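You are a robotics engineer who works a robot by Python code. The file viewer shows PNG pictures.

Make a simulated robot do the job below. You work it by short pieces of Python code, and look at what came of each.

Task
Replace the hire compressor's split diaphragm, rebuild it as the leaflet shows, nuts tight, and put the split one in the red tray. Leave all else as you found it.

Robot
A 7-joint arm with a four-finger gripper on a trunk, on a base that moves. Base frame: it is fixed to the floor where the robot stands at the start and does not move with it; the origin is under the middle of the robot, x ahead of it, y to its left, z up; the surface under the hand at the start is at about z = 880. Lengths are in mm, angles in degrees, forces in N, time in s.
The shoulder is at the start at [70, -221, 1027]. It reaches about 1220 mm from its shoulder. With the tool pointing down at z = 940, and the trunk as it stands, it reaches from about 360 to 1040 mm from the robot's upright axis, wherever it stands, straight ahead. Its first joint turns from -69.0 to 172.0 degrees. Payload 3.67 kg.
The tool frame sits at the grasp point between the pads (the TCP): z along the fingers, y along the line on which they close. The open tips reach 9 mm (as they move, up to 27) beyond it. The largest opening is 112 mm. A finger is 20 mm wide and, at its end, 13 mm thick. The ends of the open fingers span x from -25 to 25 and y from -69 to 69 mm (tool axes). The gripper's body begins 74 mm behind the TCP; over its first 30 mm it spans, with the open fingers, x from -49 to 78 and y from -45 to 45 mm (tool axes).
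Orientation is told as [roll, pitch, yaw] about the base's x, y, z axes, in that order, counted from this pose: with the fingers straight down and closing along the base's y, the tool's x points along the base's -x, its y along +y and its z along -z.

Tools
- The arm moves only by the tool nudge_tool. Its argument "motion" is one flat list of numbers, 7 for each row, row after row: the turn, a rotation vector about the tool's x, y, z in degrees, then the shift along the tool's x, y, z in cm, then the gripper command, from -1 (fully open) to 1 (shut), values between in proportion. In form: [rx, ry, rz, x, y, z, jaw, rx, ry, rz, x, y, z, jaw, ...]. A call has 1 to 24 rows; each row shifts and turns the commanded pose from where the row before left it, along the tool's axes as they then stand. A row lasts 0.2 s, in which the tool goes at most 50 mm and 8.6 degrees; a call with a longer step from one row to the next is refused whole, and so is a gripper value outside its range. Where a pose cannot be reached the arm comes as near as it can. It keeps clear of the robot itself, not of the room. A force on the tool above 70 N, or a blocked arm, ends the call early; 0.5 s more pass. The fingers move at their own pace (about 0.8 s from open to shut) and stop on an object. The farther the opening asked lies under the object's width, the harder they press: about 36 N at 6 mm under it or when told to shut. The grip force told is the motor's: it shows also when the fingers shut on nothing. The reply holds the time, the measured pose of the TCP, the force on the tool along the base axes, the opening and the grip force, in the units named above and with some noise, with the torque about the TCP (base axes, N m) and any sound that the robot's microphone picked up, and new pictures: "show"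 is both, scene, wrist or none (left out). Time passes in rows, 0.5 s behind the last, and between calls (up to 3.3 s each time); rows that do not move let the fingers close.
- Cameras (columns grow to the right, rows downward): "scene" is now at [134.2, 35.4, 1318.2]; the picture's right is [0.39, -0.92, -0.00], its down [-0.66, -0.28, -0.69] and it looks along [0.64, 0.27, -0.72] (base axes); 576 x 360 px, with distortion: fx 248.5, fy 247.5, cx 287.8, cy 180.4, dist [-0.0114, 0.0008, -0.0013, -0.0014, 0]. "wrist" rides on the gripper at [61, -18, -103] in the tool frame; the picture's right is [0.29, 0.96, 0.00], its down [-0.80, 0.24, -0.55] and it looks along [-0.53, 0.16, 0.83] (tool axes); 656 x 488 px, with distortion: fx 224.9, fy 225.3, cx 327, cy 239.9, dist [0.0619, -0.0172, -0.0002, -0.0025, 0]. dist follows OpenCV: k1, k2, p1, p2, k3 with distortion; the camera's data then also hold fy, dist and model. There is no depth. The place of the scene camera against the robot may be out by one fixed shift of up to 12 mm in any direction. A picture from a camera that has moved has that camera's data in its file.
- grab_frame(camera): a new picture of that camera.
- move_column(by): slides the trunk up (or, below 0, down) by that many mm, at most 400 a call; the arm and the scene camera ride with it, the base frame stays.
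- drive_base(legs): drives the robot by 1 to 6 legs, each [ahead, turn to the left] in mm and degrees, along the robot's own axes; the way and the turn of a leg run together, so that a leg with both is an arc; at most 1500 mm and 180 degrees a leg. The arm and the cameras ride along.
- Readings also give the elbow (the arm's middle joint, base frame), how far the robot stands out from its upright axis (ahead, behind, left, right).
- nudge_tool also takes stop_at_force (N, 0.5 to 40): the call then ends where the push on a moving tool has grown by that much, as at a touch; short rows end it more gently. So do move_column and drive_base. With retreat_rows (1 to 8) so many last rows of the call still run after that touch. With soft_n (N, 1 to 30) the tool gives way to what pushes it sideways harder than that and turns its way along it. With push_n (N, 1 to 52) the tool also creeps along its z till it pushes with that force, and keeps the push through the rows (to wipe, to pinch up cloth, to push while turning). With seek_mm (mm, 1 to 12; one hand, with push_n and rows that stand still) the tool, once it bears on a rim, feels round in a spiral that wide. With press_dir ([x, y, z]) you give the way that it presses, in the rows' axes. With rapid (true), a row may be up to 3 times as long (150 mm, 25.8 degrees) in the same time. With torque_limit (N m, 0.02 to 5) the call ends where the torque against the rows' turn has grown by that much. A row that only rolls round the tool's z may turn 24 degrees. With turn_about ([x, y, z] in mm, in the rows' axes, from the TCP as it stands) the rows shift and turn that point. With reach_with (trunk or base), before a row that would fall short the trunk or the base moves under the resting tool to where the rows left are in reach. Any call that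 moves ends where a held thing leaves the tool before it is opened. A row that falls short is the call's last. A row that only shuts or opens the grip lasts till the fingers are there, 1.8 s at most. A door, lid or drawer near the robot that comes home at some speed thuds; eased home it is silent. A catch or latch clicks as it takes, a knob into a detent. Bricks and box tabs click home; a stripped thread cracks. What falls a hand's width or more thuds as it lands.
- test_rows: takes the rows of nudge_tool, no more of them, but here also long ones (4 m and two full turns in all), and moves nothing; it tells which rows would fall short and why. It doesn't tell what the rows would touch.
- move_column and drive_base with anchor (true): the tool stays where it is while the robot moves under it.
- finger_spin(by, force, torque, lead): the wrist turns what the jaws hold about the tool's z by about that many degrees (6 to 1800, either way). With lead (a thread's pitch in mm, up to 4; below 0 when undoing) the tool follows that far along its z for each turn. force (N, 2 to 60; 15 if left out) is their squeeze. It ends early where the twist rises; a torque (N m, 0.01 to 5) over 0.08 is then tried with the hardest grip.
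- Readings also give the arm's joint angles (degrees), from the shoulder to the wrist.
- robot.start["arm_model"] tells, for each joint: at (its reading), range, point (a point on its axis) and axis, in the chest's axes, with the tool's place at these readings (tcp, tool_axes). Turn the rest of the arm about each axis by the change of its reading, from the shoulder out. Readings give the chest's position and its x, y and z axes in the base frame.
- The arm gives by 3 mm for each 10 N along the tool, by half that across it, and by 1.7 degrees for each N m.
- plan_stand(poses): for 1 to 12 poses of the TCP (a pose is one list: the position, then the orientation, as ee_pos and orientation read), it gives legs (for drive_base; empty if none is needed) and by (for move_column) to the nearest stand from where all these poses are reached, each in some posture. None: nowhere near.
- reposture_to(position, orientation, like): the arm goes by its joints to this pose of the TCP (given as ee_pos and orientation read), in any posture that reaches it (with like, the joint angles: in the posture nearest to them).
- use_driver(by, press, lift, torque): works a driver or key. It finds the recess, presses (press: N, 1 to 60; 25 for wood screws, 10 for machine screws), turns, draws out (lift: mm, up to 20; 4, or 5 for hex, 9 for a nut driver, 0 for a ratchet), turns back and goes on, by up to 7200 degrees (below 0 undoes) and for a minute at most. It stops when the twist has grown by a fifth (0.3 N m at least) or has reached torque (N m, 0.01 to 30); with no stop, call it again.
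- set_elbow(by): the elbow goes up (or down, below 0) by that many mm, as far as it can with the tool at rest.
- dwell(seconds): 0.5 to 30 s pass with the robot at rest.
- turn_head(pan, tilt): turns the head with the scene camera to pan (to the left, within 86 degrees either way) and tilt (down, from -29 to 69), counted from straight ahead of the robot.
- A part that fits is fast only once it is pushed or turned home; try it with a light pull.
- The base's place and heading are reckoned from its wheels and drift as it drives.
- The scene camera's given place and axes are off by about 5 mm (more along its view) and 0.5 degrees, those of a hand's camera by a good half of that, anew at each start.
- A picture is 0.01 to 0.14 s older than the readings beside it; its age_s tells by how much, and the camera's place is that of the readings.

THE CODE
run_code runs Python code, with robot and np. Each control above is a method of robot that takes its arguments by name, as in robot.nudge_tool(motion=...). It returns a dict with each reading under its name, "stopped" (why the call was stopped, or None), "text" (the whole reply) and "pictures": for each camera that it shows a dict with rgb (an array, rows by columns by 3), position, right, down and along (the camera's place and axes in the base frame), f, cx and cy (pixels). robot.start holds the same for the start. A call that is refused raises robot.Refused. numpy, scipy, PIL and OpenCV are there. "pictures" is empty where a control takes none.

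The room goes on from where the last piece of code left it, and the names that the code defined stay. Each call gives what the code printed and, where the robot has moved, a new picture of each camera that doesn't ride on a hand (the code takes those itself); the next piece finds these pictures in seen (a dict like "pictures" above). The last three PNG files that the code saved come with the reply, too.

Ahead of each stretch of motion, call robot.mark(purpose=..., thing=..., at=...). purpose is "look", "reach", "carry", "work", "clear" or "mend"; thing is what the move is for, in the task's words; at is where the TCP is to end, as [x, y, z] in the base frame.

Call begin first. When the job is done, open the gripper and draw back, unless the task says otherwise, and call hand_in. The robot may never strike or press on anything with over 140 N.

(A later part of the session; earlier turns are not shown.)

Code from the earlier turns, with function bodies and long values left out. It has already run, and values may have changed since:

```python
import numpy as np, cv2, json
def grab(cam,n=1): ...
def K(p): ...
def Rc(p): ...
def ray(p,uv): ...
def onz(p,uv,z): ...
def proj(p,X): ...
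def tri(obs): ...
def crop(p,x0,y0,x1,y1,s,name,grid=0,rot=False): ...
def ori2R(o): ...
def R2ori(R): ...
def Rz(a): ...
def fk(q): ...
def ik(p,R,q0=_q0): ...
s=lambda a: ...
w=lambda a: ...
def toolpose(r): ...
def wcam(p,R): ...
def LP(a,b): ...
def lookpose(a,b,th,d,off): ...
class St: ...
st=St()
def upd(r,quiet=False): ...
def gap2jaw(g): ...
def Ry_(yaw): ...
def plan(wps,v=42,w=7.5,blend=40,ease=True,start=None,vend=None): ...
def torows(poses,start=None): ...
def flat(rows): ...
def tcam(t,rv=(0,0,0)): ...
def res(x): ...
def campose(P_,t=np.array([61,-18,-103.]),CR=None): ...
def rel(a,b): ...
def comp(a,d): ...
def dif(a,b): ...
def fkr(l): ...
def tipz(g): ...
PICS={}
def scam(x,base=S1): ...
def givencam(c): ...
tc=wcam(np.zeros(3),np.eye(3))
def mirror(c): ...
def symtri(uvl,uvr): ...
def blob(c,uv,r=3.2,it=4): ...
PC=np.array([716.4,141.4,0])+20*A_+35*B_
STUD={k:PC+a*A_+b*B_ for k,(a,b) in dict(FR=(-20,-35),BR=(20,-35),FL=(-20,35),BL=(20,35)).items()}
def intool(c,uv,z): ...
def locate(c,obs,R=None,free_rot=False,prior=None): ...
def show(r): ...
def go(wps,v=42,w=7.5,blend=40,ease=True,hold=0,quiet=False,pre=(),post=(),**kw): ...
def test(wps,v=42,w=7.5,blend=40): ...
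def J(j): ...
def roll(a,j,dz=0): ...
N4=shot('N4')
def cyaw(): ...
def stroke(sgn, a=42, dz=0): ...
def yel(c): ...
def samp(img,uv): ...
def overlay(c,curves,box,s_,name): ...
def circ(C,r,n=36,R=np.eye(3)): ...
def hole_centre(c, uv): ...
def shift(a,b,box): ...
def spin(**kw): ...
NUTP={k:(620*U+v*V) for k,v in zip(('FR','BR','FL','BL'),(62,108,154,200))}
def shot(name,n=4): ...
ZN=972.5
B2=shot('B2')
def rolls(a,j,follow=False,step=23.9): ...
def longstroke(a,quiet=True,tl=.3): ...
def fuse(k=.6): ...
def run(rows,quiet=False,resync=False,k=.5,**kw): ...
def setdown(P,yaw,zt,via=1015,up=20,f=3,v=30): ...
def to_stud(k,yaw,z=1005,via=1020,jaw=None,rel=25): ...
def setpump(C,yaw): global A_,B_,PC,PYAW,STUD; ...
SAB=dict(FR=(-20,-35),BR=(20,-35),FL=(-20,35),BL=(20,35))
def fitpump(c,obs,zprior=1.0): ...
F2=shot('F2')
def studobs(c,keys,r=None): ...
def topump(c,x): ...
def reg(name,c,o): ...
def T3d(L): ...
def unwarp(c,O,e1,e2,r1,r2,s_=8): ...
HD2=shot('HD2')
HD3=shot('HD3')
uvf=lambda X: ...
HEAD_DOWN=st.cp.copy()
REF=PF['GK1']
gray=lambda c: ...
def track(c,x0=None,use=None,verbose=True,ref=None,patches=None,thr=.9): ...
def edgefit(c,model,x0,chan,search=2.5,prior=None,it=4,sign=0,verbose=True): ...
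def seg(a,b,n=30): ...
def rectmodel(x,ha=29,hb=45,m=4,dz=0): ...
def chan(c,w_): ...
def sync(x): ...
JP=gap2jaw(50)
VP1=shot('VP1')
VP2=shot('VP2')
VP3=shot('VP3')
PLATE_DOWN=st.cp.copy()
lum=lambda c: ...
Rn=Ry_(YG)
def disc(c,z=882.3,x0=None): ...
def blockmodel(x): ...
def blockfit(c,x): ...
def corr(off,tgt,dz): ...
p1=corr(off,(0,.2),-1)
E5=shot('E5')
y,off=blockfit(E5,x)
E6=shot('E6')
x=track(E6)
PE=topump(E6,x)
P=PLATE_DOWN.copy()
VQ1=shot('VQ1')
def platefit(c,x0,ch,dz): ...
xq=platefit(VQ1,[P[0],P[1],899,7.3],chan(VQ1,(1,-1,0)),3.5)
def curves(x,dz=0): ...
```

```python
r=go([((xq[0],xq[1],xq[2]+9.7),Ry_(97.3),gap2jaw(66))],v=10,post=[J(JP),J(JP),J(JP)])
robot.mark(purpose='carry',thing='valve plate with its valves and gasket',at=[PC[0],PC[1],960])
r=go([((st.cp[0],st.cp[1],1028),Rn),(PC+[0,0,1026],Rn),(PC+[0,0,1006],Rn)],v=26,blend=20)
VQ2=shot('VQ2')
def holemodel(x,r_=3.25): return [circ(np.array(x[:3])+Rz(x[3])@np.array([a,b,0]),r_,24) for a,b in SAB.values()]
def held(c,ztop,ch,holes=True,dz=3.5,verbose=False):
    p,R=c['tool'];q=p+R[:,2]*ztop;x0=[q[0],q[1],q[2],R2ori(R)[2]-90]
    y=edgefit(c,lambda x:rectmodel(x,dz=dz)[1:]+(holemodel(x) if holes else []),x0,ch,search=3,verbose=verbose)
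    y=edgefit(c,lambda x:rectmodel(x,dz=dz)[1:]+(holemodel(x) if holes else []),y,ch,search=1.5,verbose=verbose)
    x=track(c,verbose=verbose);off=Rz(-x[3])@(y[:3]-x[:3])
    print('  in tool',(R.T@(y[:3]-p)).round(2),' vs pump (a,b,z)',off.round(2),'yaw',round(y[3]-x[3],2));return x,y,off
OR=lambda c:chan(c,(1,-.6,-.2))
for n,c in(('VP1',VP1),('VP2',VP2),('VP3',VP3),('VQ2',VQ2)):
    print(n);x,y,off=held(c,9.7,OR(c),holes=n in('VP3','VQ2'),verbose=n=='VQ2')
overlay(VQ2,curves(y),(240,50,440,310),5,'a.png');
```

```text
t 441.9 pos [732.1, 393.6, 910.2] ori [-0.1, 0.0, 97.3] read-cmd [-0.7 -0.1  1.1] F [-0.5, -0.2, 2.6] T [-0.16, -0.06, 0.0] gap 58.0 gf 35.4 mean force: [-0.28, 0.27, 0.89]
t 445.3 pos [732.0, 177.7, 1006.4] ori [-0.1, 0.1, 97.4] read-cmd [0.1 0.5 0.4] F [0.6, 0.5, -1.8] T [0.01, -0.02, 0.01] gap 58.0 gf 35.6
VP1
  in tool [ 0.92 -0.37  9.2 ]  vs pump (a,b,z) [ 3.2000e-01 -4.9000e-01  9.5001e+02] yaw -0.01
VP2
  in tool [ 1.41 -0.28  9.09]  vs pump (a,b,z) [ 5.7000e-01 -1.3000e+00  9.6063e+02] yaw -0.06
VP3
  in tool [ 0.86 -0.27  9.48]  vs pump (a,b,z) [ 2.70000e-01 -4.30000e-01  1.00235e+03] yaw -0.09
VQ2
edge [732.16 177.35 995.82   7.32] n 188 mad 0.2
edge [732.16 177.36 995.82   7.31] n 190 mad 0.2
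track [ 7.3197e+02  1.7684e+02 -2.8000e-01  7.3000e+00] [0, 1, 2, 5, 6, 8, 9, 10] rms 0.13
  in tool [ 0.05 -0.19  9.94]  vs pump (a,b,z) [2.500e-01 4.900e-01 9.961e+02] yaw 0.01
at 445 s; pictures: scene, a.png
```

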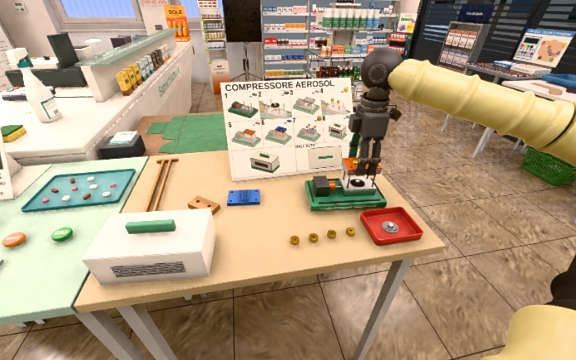

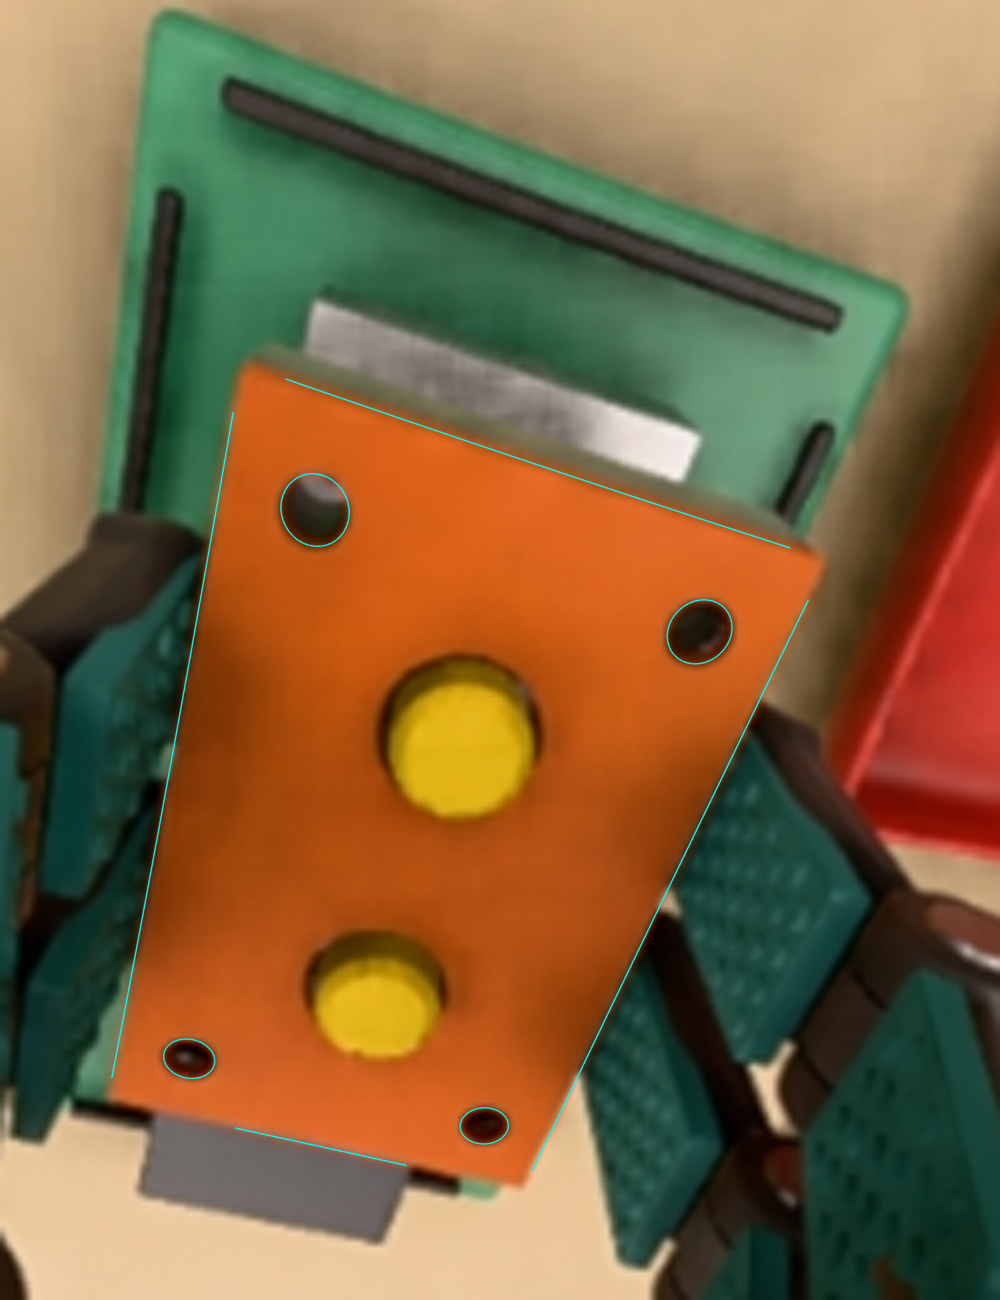

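```python
st.cp[2]-=x[2];setpump(x[:2],7.27)
p1=corr(off,(.1,0),-2)
r=go([(p1,Rn),(p1+[0,0,-10],Rn)],v=2,ease=False,blend=0,stop_at_force=4,k=0)
VQ3=shot('VQ3');x,y,off=held(VQ3,9.9,OR(VQ3))
overlay(VQ3,[],(240,50,440,310),5,'a.png');
```

```text
t 446.7 pos [732.8, 177.4, 1000.4] ori [0.0, 0.1, 97.4] read-cmd [ 0.9  0.5 -0. ] F [-1.1, -0.3, -2.0] T [0.03, 0.03, 0.01] gap 58.0 gf 35.8 stopped in row 4: the force on the tool changed by as much as was asked; the commanded pose now lies on the row's line, as far along as the tool got
  in tool [ 0.01 -0.18  9.96]  vs pump (a,b,z) [ 7.2000e-01 -3.4000e-01  9.9164e+02] yaw 0.05
at 447 s; pictures: scene, a.png
```

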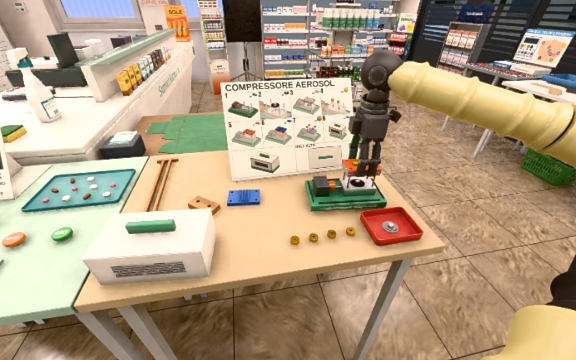

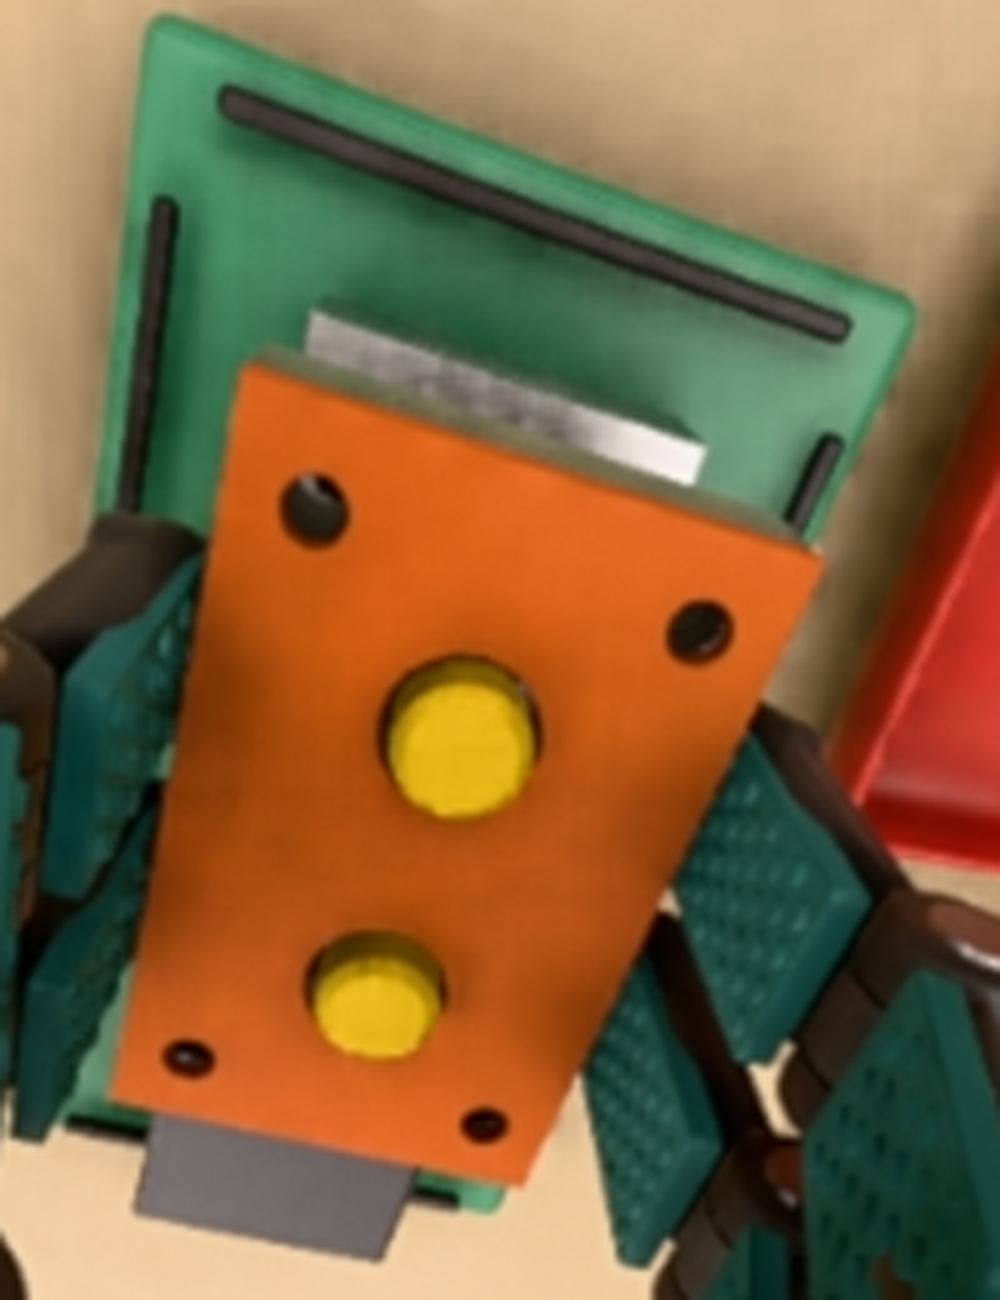

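```python
def nearedge(c,y,depth=19.5):
    R=Rz(y[3]);return edgefit(c,lambda t:[seg((-24,-45+t[0],-depth),(24,-45+t[0],-depth))@R.T+y[:3]],[0.],chan(c,(1,0,-.2)),search=1.5,verbose=False)[0]
for n,c in(('VP3',VP3),('VQ2',VQ2),('VQ3',VQ3)):
    x_,y_,o_=held(c,9.7,OR(c));print(n,nearedge(c,y_))
p1=corr(off,(0,0),0)
r=go([(p1,Rn)],k=0,hold=1)
VQ4=shot('VQ4');x,y,off=held(VQ4,9.9,OR(VQ4))
```

```text
in tool [ 0.86 -0.27  9.48]  vs pump (a,b,z) [ 2.50000e-01 -4.30000e-01  1.00239e+03] yaw -0.1
VP3 0.04791598474052773
  in tool [ 0.05 -0.19  9.94]  vs pump (a,b,z) [2.7000e-01 4.9000e-01 9.9608e+02] yaw 0.02
VQ2 0.099571720026904
  in tool [ 0.01 -0.18  9.96]  vs pump (a,b,z) [ 7.2000e-01 -3.4000e-01  9.9164e+02] yaw 0.05
VQ3 0.060123629441627725
t 447.1 pos [732.8, 177.4, 1000.4] ori [0.0, 0.1, 97.4] read-cmd [ 1.7  0.3 -0. ] F [-1.4, -0.2, -2.1] T [0.03, 0.04, 0.04] gap 58.0 gf 35.4
  in tool [ 0.   -0.18  9.97]  vs pump (a,b,z) [ 7.300e-01 -3.300e-01  9.916e+02] yaw 0.07
at 447 s; pictures: scene
```

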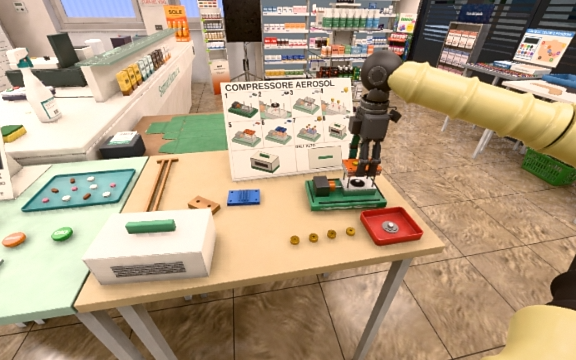

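```python
r=go([(st.cp+[0,0,-8],Rn)],v=1.5,ease=False,stop_at_force=6,k=0)
VQ5=shot('VQ5');x,y,off=held(VQ5,9.9,OR(VQ5))
```

```text
t 448.8 pos [732.4, 176.4, 994.9] ori [-0.1, 0.0, 97.3] read-cmd [ 1.3 -0.7  2.5] F [0.1, 0.5, -2.4] T [0.01, -0.01, 0.03] gap 58.0 gf 35.3
  in tool [ 0.   -0.2   9.94]  vs pump (a,b,z) [ 1.2000e-01 -8.9000e-01  9.8464e+02] yaw 0.01
at 449 s; pictures: scene
```

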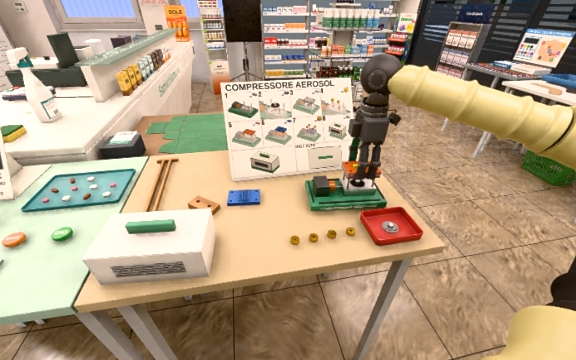

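```python
p1=corr(off,(.1,-.3),-3)
r=go([(p1,Rn),(p1+[0,0,-26],Rn)],v=4,ease=False,blend=0,stop_at_force=8,k=0)
if not r['stopped']: r=go([(st.cp+[0,0,-9],Rn)],v=1.5,ease=False,stop_at_force=8,k=0)
VQ6=shot('VQ6');x,y,off=held(VQ6,9.9,OR(VQ6),holes=False)
overlay(VQ6,[],(240,70,440,320),5,'a.png');
```

```text
t 450.9 pos [732.2, 176.7, 966.3] ori [0.1, -0.1, 97.4] read-cmd [ 1.2 -1.   2.9] F [-2.0, -0.8, -2.0] T [0.01, 0.02, 0.09] gap 58.0 gf 35.4
t 452.9 pos [731.9, 177.1, 958.8] ori [0.0, 0.0, 97.4] read-cmd [ 0.9 -0.6 -0. ] F [-3.2, 0.6, -1.4] T [-0.03, 0.0, 0.06] gap 58.0 gf 36.5 stopped in row 6: the force on the tool changed by as much as was asked; the commanded pose now lies on the row's line, as far along as the tool got
  in tool [ 0.1  -0.21  9.69]  vs pump (a,b,z) [ 5.6000e-01 -3.6000e-01  9.4997e+02] yaw 0.2
at 453 s; pictures: scene, a.png
```

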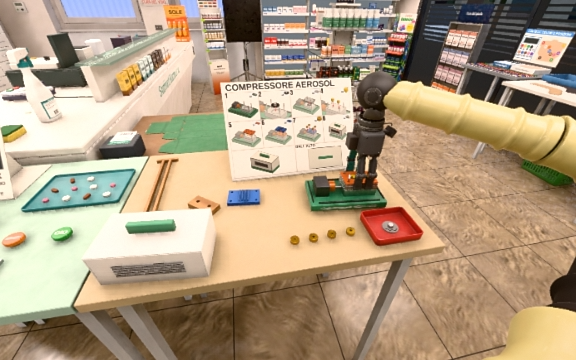

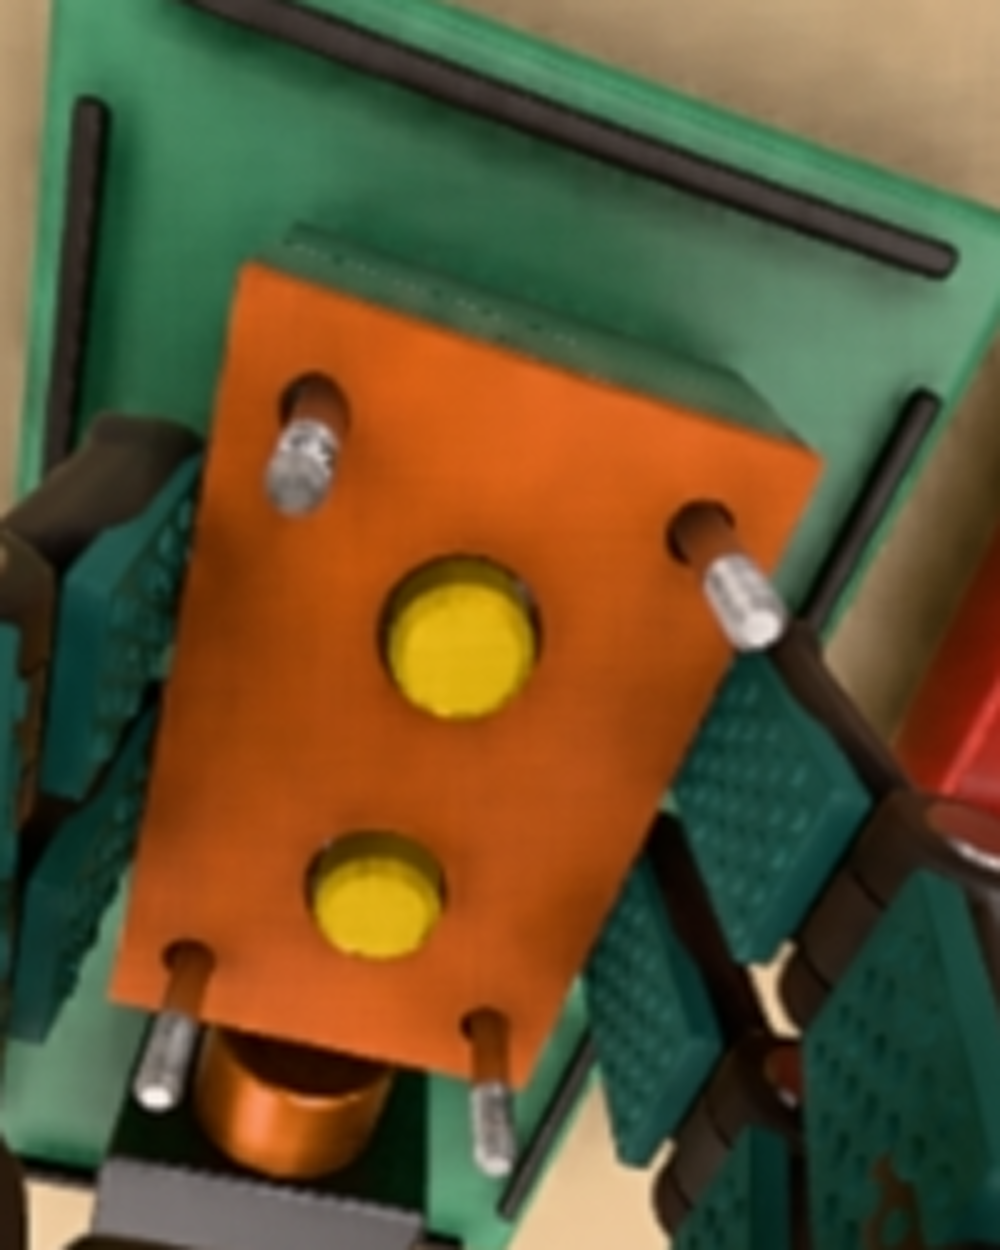

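```python
st.cp[2]-=x[2];fuse(.5)
robot.mark(purpose='clear',thing='valve plate',at=[PC[0],PC[1],1003])
r=go([((st.cp[0],st.cp[1],1003),None)],v=20,pre=[J(gap2jaw(68))])
GK2=shot('GK2');x=track(GK2);PG=topump(GK2,x);sync(x);setpump(PC,7.27)
for nm,c in(('before',REF),('after',PG)):
    print(nm);edgefit(c,lambda x:rectmodel(x,dz=3.5),[0,0,950,0],chan(c,(1,-.3,-.3)))
    for b in(-17.5,17): edgefit(c,lambda x:[circ([x[0],x[1],954],x[2])],[0,b,7.4],chan(c,(.3,1,0)),search=1.5)
crop(GK2,230,80,430,300,5,'a.png',10)
P=HEAD_DOWN.copy()
robot.mark(purpose='reach',thing='blue head',at=P.tolist())
r=go([((st.cp[0],st.cp[1],1020),Rn),((P[0],P[1],1012),Rn,gap2jaw(70)),((P[0],P[1],930),Rn)],v=38,blend=18)
HQ1=shot('HQ1');BLU=lambda c:chan(c,(-.6,-.2,1))
xq=edgefit(HQ1,lambda x:rectmodel(x)[1:]+holemodel(x),[P[0],P[1],892.5,7.6],BLU(HQ1),search=3)
overlay(HQ1,curves(xq),(240,90,440,300),5,'b.png');
```

```text
t 454.7 pos [731.6, 177.8, 1003.6] ori [0.1, 0.0, 97.4] read-cmd [0.2 0.3 0.6] F [0.8, -0.3, -0.4] T [0.0, 0.01, 0.01] gap 68.0 gf 0.0
track [7.3055e+02 1.7790e+02 1.5000e-01 7.1700e+00] [0, 1, 2, 3, 4, 5, 6, 7, 8, 9, 10] rms 0.25
before
edge [1.5000e-01 1.0000e-02 9.4979e+02 2.1000e-01] n 120 mad 0.1
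edge [ -0.1  -17.49   7.38] n 37 mad 0.2
edge [-0.46 17.12  7.4 ] n 37 mad 0.1
after
edge [ 6.8000e-01 -1.1000e-01  9.4984e+02  2.3000e-01] n 120 mad 0.1
edge [  0.62 -17.54   7.41] n 36 mad 0.13
edge [ 0.28 17.03  7.43] n 37 mad 0.11
t 457.7 pos [704.3, 498.3, 929.7] ori [0.0, 0.0, 97.3] read-cmd [-0.1  1.6 -0.3] F [-0.4, 0.8, -0.5] T [0.04, -0.02, 0.0] gap 69.6 gf 0.1
edge [703.75 497.88 891.13   7.35] n 190 mad 0.11
at 458 s; pictures: scene, a.png, b.png
```

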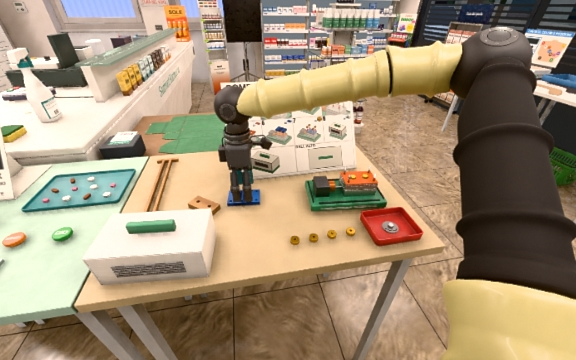

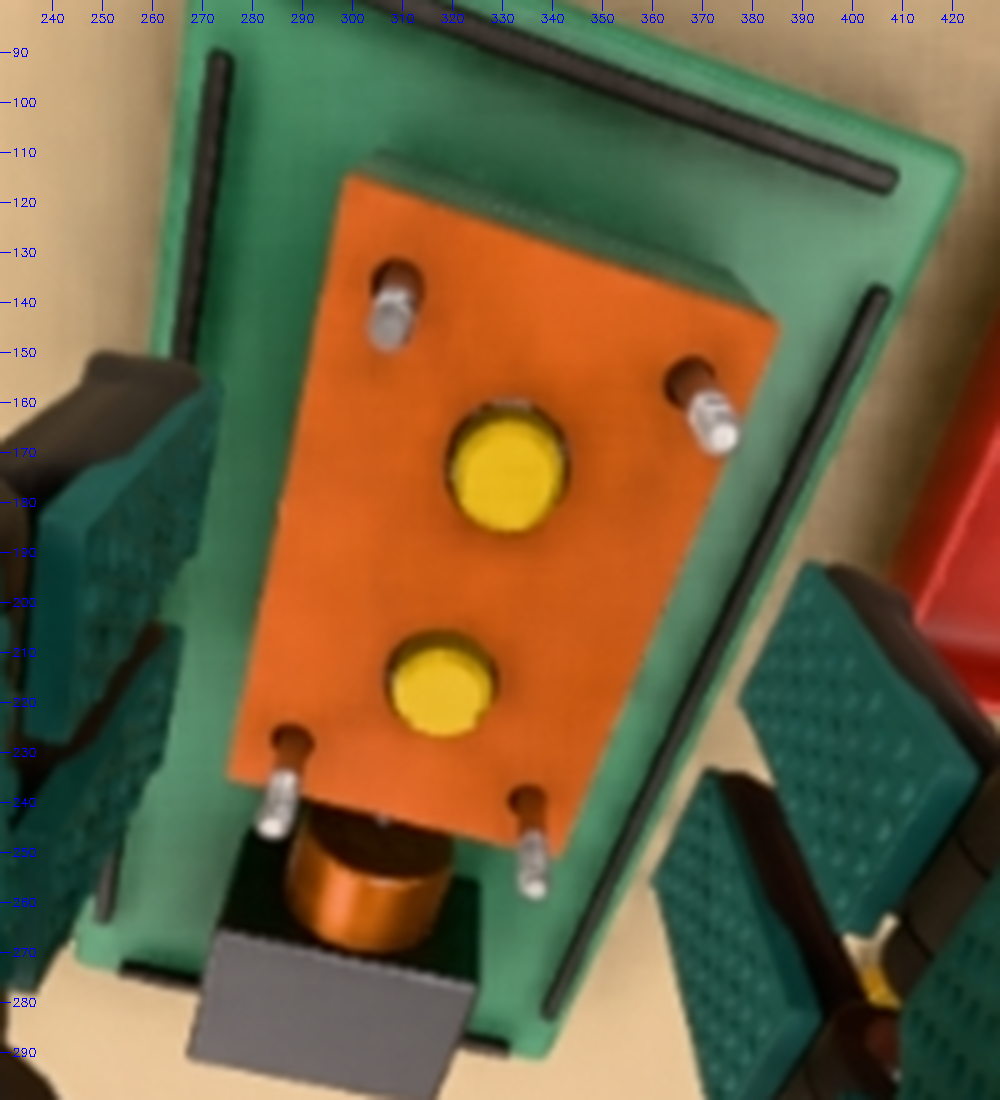

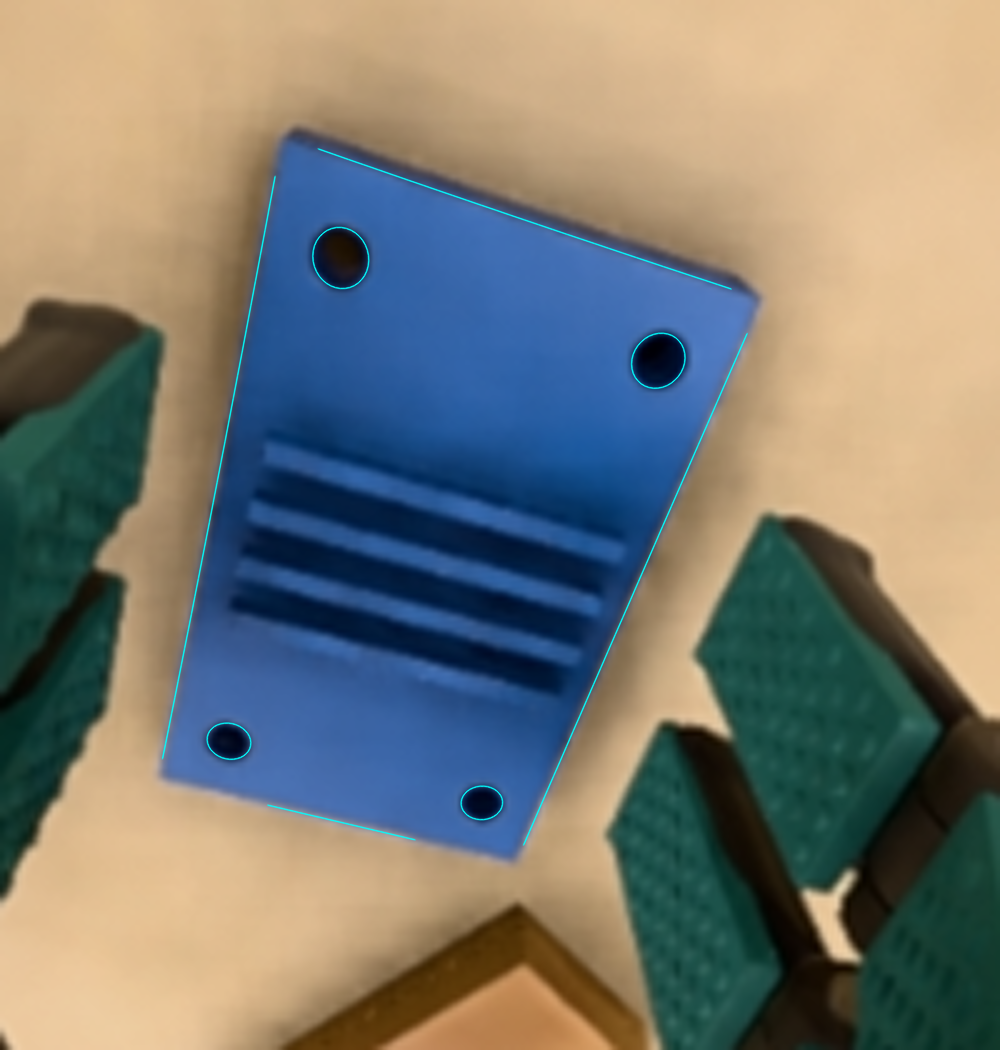

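```python
r=go([((xq[0],xq[1],xq[2]+17.8),Ry_(97.3),gap2jaw(66))],v=10,post=[J(JP),J(JP),J(JP)])
robot.mark(purpose='carry',thing='blue head',at=[PC[0],PC[1],980])
r=go([((st.cp[0],st.cp[1],1028),Rn),(PC+[0,0,1026],Rn),(PC+[0,0,1010],Rn)],v=32,blend=20)
r=go([(PC+[0,0,1005.5],Rn)],v=2,ease=False,stop_at_force=4,k=0)
HQ2=shot('HQ2');x,y,off=held(HQ2,17.8,BLU(HQ2),verbose=True)
print('at removal');held(HD3,17.8,BLU(HD3));held(HD2,17.8,BLU(HD2),holes=False)
overlay(HQ2,curves(y),(240,50,440,310),5,'a.png');
```

```text
t 460.0 pos [702.7, 497.5, 909.1] ori [0.0, 0.0, 97.3] read-cmd [-1.1 -0.4  0.2] F [0.4, -0.6, 1.2] T [-0.05, -0.09, -0.03] gap 58.1 gf 35.2 mean force: [-0.24, 0.17, 0.47]
t 463.6 pos [730.3, 177.8, 1010.2] ori [0.1, -0.1, 97.4] read-cmd [-0.3 -0.1  0.2] F [-0.6, 0.7, -0.9] T [-0.05, -0.01, 0.02] gap 58.1 gf 35.5
t 464.7 pos [731.2, 177.9, 1004.9] ori [0.1, -0.1, 97.3] read-cmd [ 0.6  0.  -0.6] F [-0.6, -0.1, -0.6] T [0.02, 0.03, -0.03] gap 58.1 gf 35.6
edge [730.57 179.27 987.39   7.35] n 189 mad 0.11
edge [730.57 179.26 987.4    7.35] n 189 mad 0.11
track [730.32 178.22   0.78   7.16] [0, 1, 2, 4, 5, 6, 8, 9, 10] rms 0.22
  in tool [-1.32 -0.22 18.1 ]  vs pump (a,b,z) [3.8000e-01 1.0000e+00 9.8663e+02] yaw 0.19
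at removal
  in tool [-0.98 -0.29 18.49]  vs pump (a,b,z) [2.3000e-01 2.9000e-01 9.9108e+02] yaw 0.22
  in tool [-1.13 -0.21 18.52]  vs pump (a,b,z) [1.0000e-02 1.3000e-01 9.6155e+02] yaw 0.19
at 465 s; pictures: scene, a.png
```

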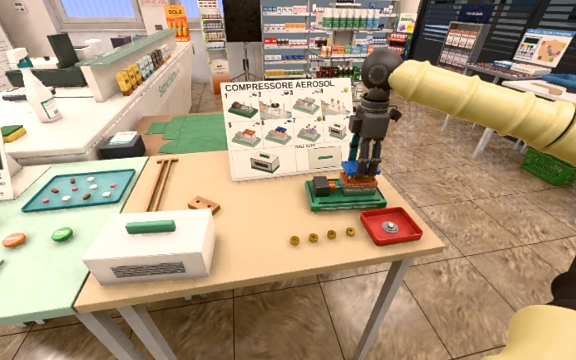

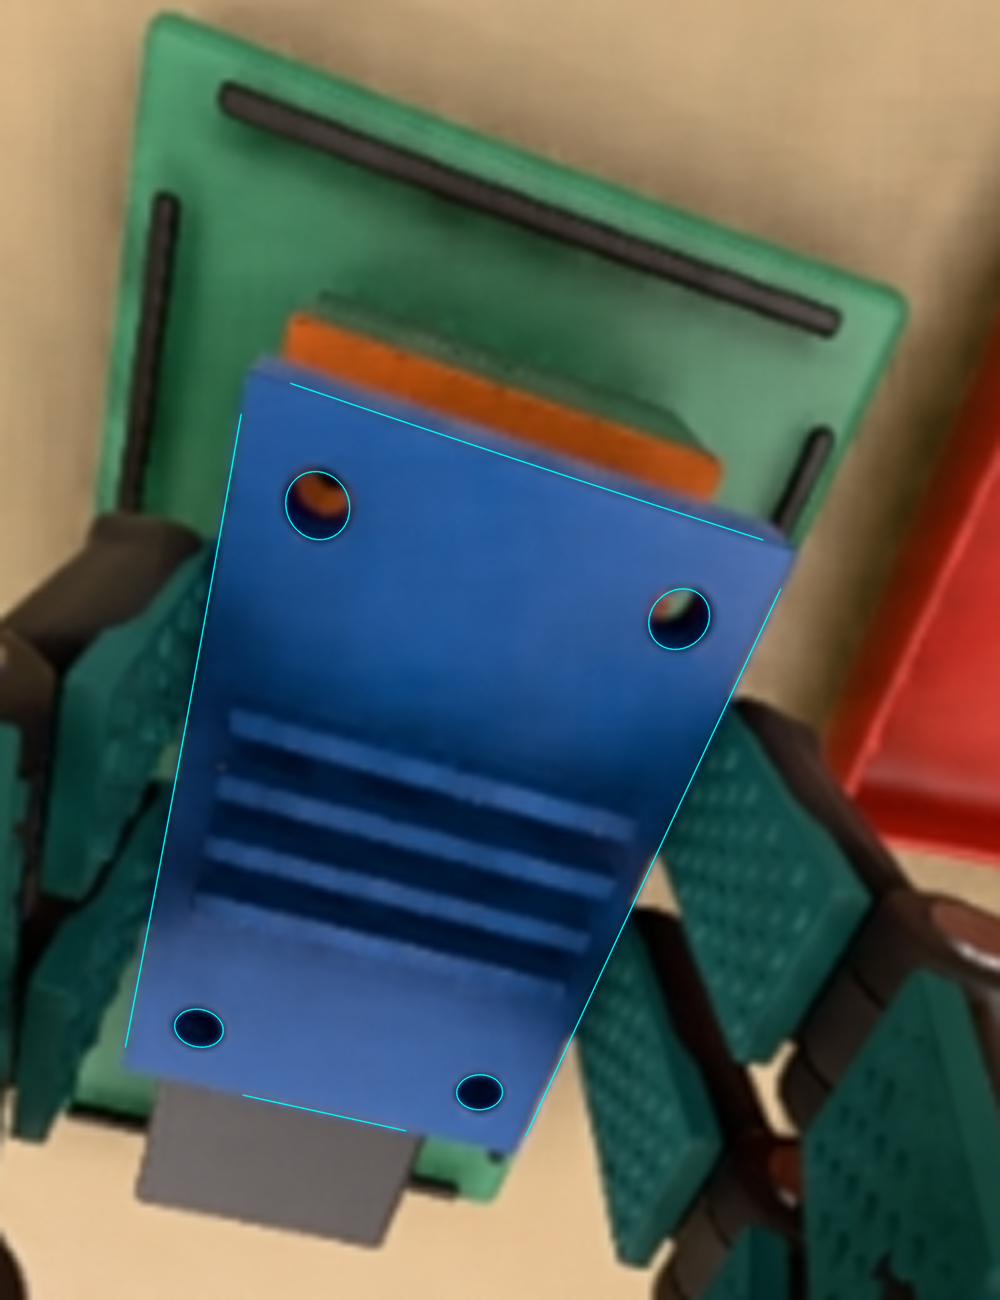

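```python
st.cp[2]-=x[2];setpump(x[:2],7.25)
p1=corr(off,(-.05,.1),-.8)
r=go([(p1,Rn),(p1+[0,0,-7],Rn)],v=1.3,ease=False,blend=0,stop_at_force=5,k=0)
HQ3=shot('HQ3');x,y,off=held(HQ3,18.1,BLU(HQ3))
```

```text
t 466.6 pos [731.8, 176.4, 997.3] ori [0.1, -0.1, 97.3] read-cmd [ 1.6 -0.6  0.4] F [0.3, -0.5, -0.2] T [0.01, -0.02, -0.01] gap 58.1 gf 36.4
  in tool [-1.2  -0.21 17.75]  vs pump (a,b,z) [-1.2000e-01  4.8000e-01  9.8002e+02] yaw 0.23
at 467 s; pictures: scene
```

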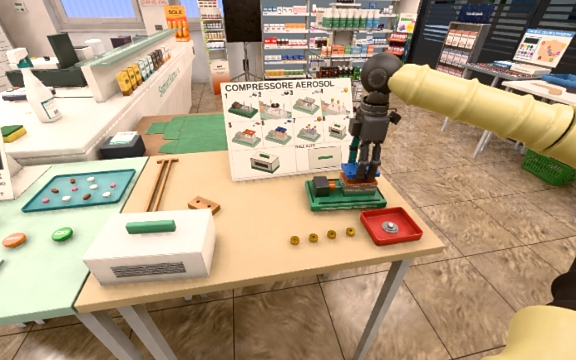

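```python
p1=corr(off,(0,.1),-2)
r=go([(p1,Rn),(p1+[0,0,-10],Rn)],v=3,ease=False,blend=0,stop_at_force=8,k=0)
if not r['stopped']: r=go([(st.cp+[0,0,-10],Rn)],v=1.5,ease=False,stop_at_force=8,k=0)
HQ4=shot('HQ4');x,y,off=held(HQ4,18.1,BLU(HQ4),holes=False)
overlay(HQ4,[],(240,70,440,320),5,'a.png');
```

```text
t 468.1 pos [731.5, 175.7, 984.6] ori [0.1, -0.1, 97.3] read-cmd [ 1.1 -0.9 -0.3] F [-0.4, -1.1, -1.1] T [0.0, 0.0, 0.0] gap 58.1 gf 35.8
t 470.3 pos [731.9, 174.7, 979.5] ori [0.1, -0.1, 97.3] read-cmd [ 1.5 -1.9  0. ] F [-0.5, 0.1, -0.8] T [0.01, 0.03, -0.01] gap 58.1 gf 36.1 stopped in row 7: the force on the tool changed by as much as was asked; the commanded pose now lies on the row's line, as far along as the tool got
  in tool [-1.52 -0.14 18.15]  vs pump (a,b,z) [1.5000e-01 1.5000e-01 9.6156e+02] yaw 0.18
at 470 s; pictures: scene, a.png
```

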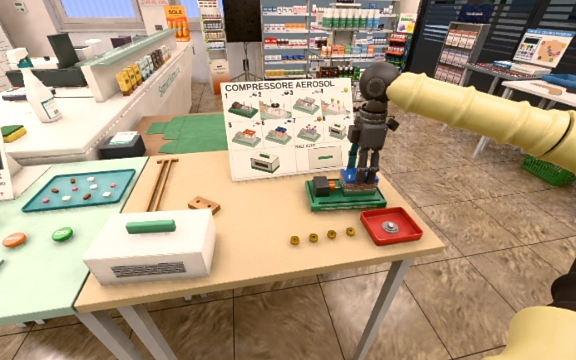

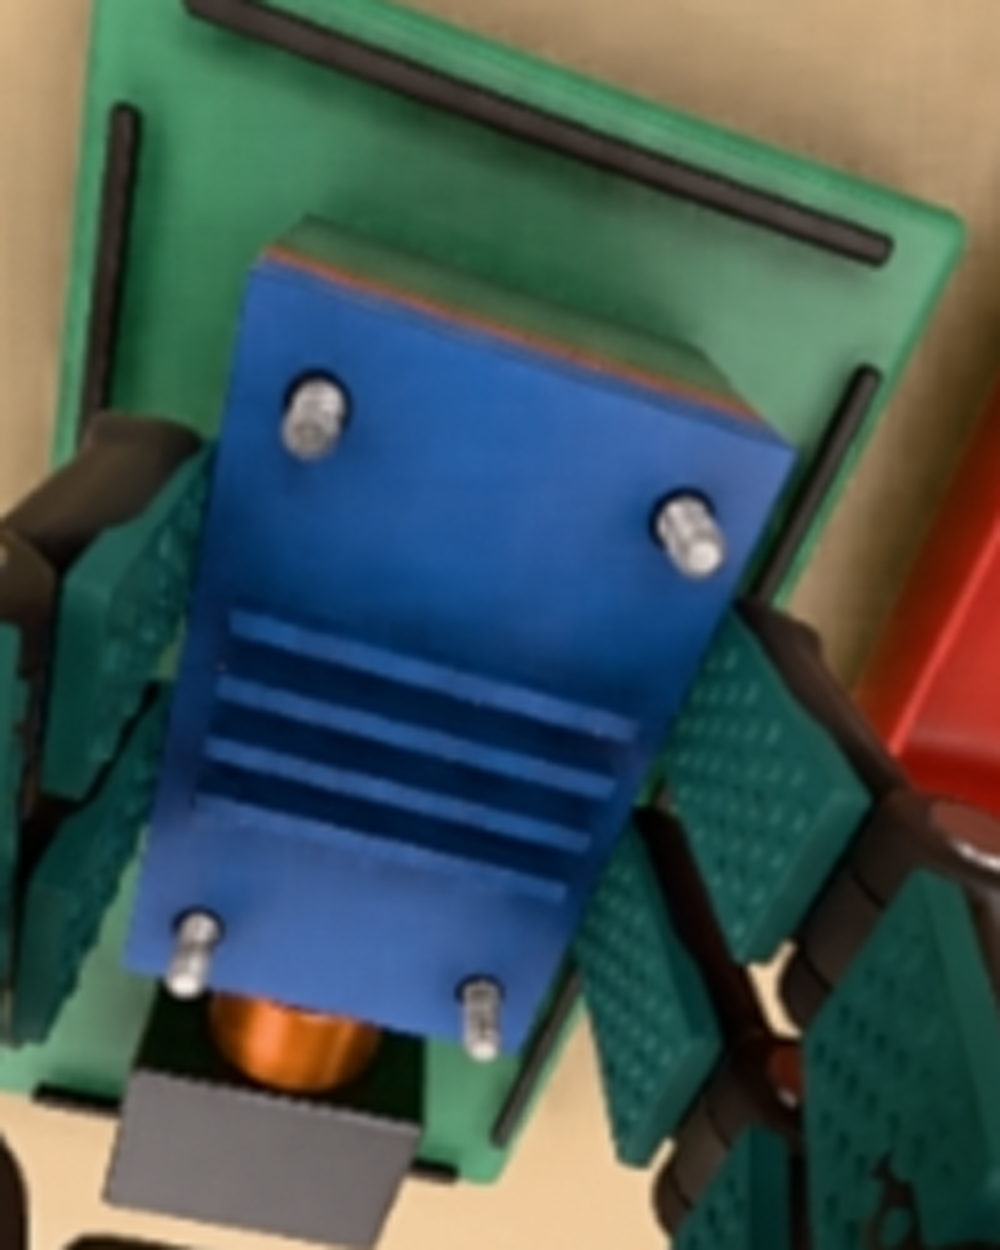

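```python
st.cp[2]-=x[2];fuse(.5)
YN=100.;RN=Ry_(YN)
def nutfit(c,P,z=890.5):
    uv=proj(c,[P[0],P[1],z])[0];uv=hole_centre(c,uv);X=onz(c,uv,z);return X,uv
def fetch(k,pre_jaw,via=1020,yaw=YN):
    P=NUTP[k];p=st.cp.copy();y0=cyaw();y0=y0+360 if y0<-120 else y0
    robot.mark(purpose='reach',thing=NAME[k]+' nut',at=[P[0],P[1],912])
    r=go([((p[0],p[1],via),Ry_(y0+(yaw-y0)*.1),pre_jaw),((P[0],P[1],via-15),Ry_(y0+(yaw-y0)*.75),gap2jaw(34)),((P[0],P[1],924),Ry_(yaw))],v=34,blend=25,pre=[J(pre_jaw)])
    c=shot('U'+k);X,uv=nutfit(c,P);print('nut at',X.round(2),(X-P).round(2));overlay(c,[(circ(X,11),(255,0,0))],(260,110,400,290),5,'a.png');return X
NAME=dict(FR='front right',BR='back right',FL='front left',BL='back left')
X=fetch('BR',gap2jaw(68))
```

```text
t 473.2 pos [571.7, 263.1, 923.6] ori [-0.3, 0.1, 100.0] read-cmd [-0.1  0.3 -0.4] F [0.1, 0.6, 0.0] T [-0.01, 0.0, -0.02] gap 34.4 gf 0.0
nut at [573.92 261.66 890.5 ] [  2.08  -1.13 890.5 ]
at 473 s; pictures: scene, a.png
```

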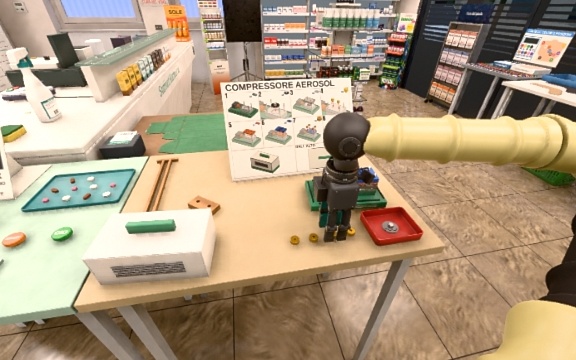

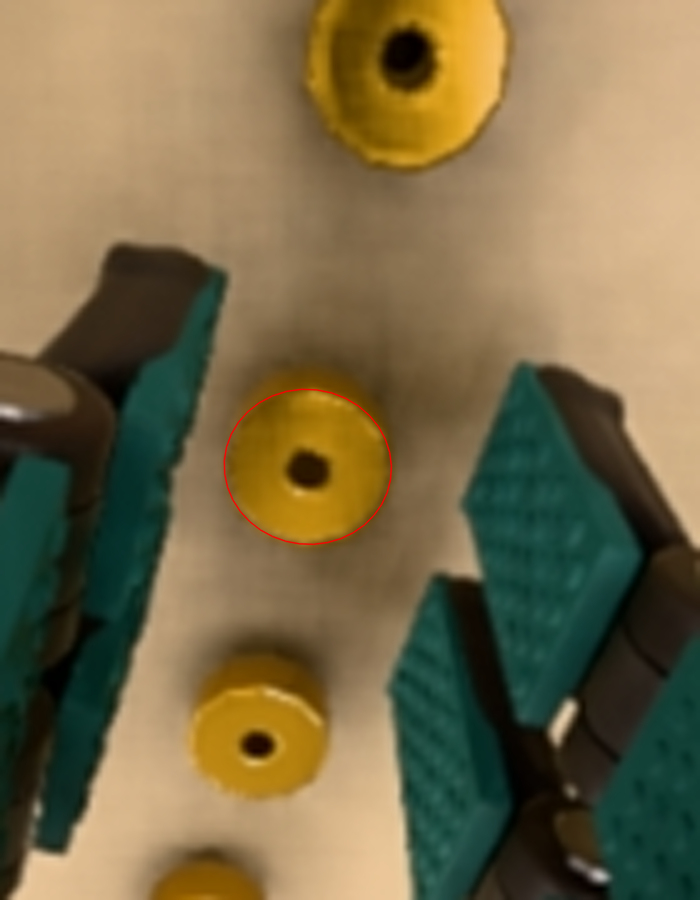

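```python
def bring(k,X,yaw=97.3):
    r=go([((X[0],X[1],912.),None,gap2jaw(28))],v=6,post=[J(gap2jaw(12)),J(gap2jaw(12))])
    robot.mark(purpose='carry',thing=NAME[k]+' nut',at=(STUD[k]+[0,0,998]).tolist())
    Rk=Ry_(yaw)
    r=go([((st.cp[0],st.cp[1],1032),None),(STUD[k]+[0,0,1028],Rk),(STUD[k]+[0,0,1012],Rk)],v=32,blend=20)
    r=go([(STUD[k]+[0,0,1007],Rk)],v=2,ease=False,stop_at_force=3,k=0)
    return look_nut(k)
def look_nut(k,name=None,show_=True,use=None):
    c=shot(name or 'V'+k);x=track(c,use=use);p,R=c['tool'];uv=hole_centre(c,(322.8,214.5))
    zs=np.linspace(14,30,161);zt=zs[np.argmin(np.abs(proj(tc,np.c_[0*zs,0*zs,zs])[:,1]-uv[1]))]
    q=p+R[:,2]*(zt+10);off=Rz(-x[3])@(q-[x[0],x[1],x[2]])-[*SAB[k],0]
    print('hole',uv.round(2),'nut top in tool z',round(zt,1),' nut bottom vs stud (a,b,z)',off.round(2))
    if show_:
        P_=topump(c,x);overlay(P_,[(circ([*SAB[j],ZN],2.5),(255,0,0)) for j in SAB],(190,40,450,320),4,'a.png')
    return x,off,zt
x,off,zt=bring('BR',X)
```

```text
t 475.4 pos [572.9, 260.1, 912.7] ori [-0.3, -0.1, 100.4] read-cmd [-1.  -1.6  0.7] F [-0.3, -0.1, 0.9] T [0.01, -0.03, 0.03] gap 18.3 gf 35.9 mean force: [-0.01, 0.16, 0.59]
t 478.4 pos [754.3, 145.4, 1011.4] ori [-0.1, -0.1, 97.6] read-cmd [-0.3 -0.6 -0.6] F [-0.2, -0.3, 0.2] T [-0.01, 0.01, 0.01] gap 18.3 gf 36.0
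t 479.3 pos [754.6, 146.0, 1006.8] ori [-0.1, -0.1, 97.6] read-cmd [ 0.  -0.  -0.2] F [-0.6, -0.5, -0.6] T [-0.02, -0.03, -0.02] gap 18.3 gf 36.0
track [ 7.3157e+02  1.7631e+02 -3.7000e-01  7.2400e+00] [0, 1, 2, 5, 6, 9, 10] rms 0.15
hole [322.82 215.34] nut top in tool z 20.7  nut bottom vs stud (a,b,z) [-9.5000e-01  2.1100e+00  9.7667e+02]
at 479 s; pictures: scene, a.png
```

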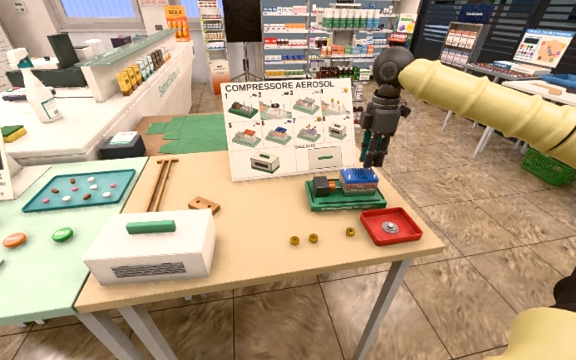

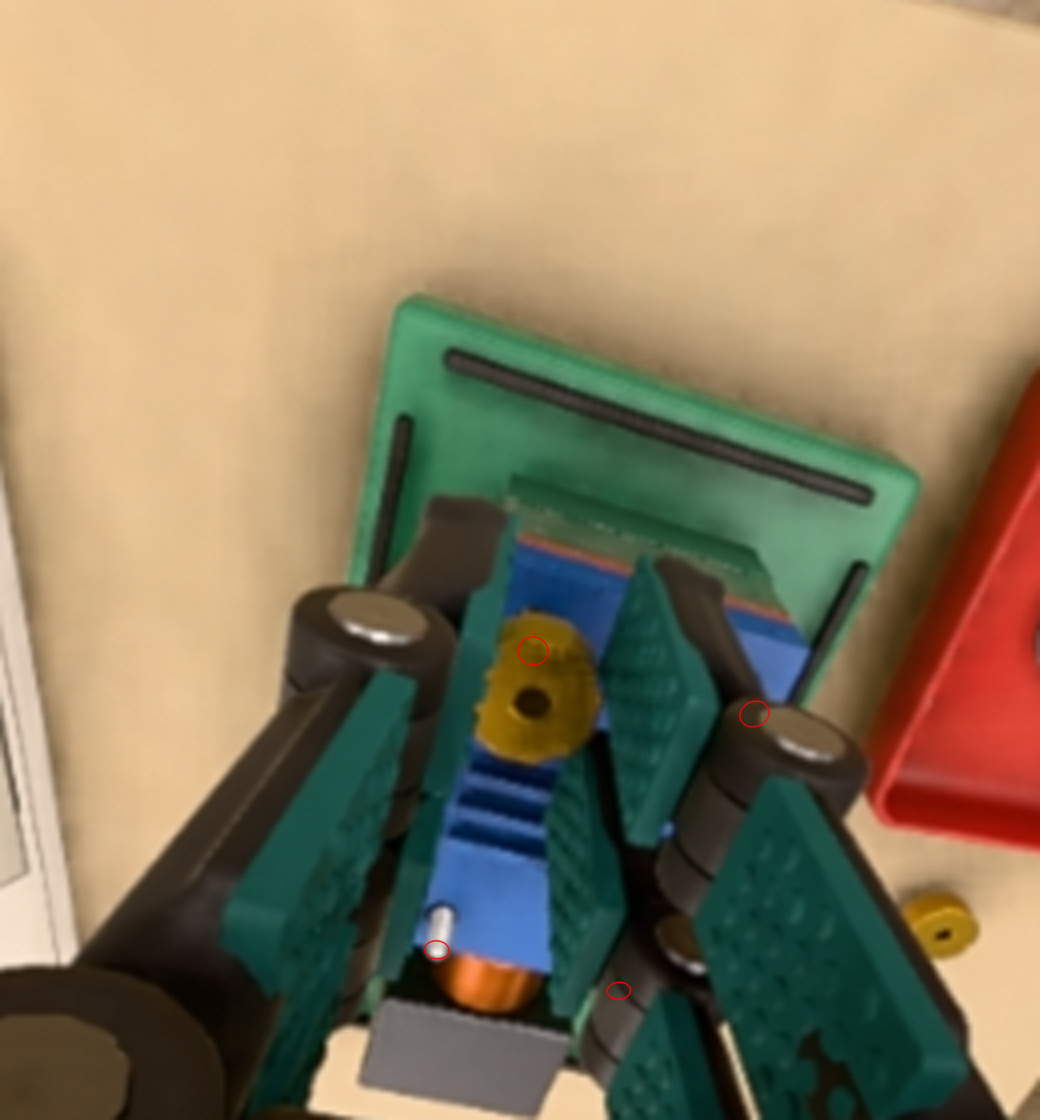

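```python
for n,k,c in(('B2','BR',B2),('F2','FL',F2),('N4','FR',N4)):
    try:
        x_=track(c,x0=[731.2,177.5,0,7.6],thr=.85);p,R=c['tool'];q=p+R[:,2]*26
        print(n,(Rz(-x_[3])@(q-x_[:3])-[*SAB[k],0]).round(2))
    except Exception as e: print(n,e)
c=PICS['VBR'];P_=topump(c,x);print('BL stud tip seen',onz(P_,blob(c,proj(P_,[20,35,ZN])[0],2.6),ZN))
```

```text
track [ 7.3208e+02  1.7732e+02 -2.8000e-01  7.2200e+00] [0, 1, 2, 7, 9] rms 0.12
B2 [-6.0000e-02  6.6000e-01  9.6928e+02]
track [ 7.3129e+02  1.7797e+02 -4.3000e-01  7.1200e+00] [0, 2, 9] rms 0.23
F2 [-1.4000e-01 -3.0000e-01  9.6948e+02]
track [ 7.3059e+02  1.7869e+02 -6.5000e-01  8.2400e+00] [1, 2, 5, 6, 8] rms 1.35
N4 [ 9.6000e-01 -5.3000e-01  9.6855e+02]
BL stud tip seen [ 19.70129482  34.50737528 972.5       ]
at 479 s; pictures: none, as the robot has not moved
```

```python
Rk=Ry_(97.3);st.cp[2]-=x[2];setpump(x[:2],7.25)
r=go([(corr(off,(0,.3),-(off[2]-974.3)),Rk)],v=1.5,ease=False,k=0)
x,off,zt=look_nut('BR',show_=False)
```

```text
t 480.2 pos [756.5, 144.5, 1004.3] ori [0.0, -0.1, 97.6] read-cmd [ 0.8  0.2 -0.7] F [-1.2, 0.2, -1.1] T [0.03, 0.03, 0.01] gap 18.3 gf 36.0
track [7.3109e+02 1.7620e+02 6.2000e-01 7.2300e+00] [0, 1, 2, 5, 6, 8, 9, 10] rms 0.19
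hole [322.73 215.33] nut top in tool z 20.7  nut bottom vs stud (a,b,z) [4.4000e-01 3.6000e-01 9.7368e+02]
at 480 s; pictures: scene
```

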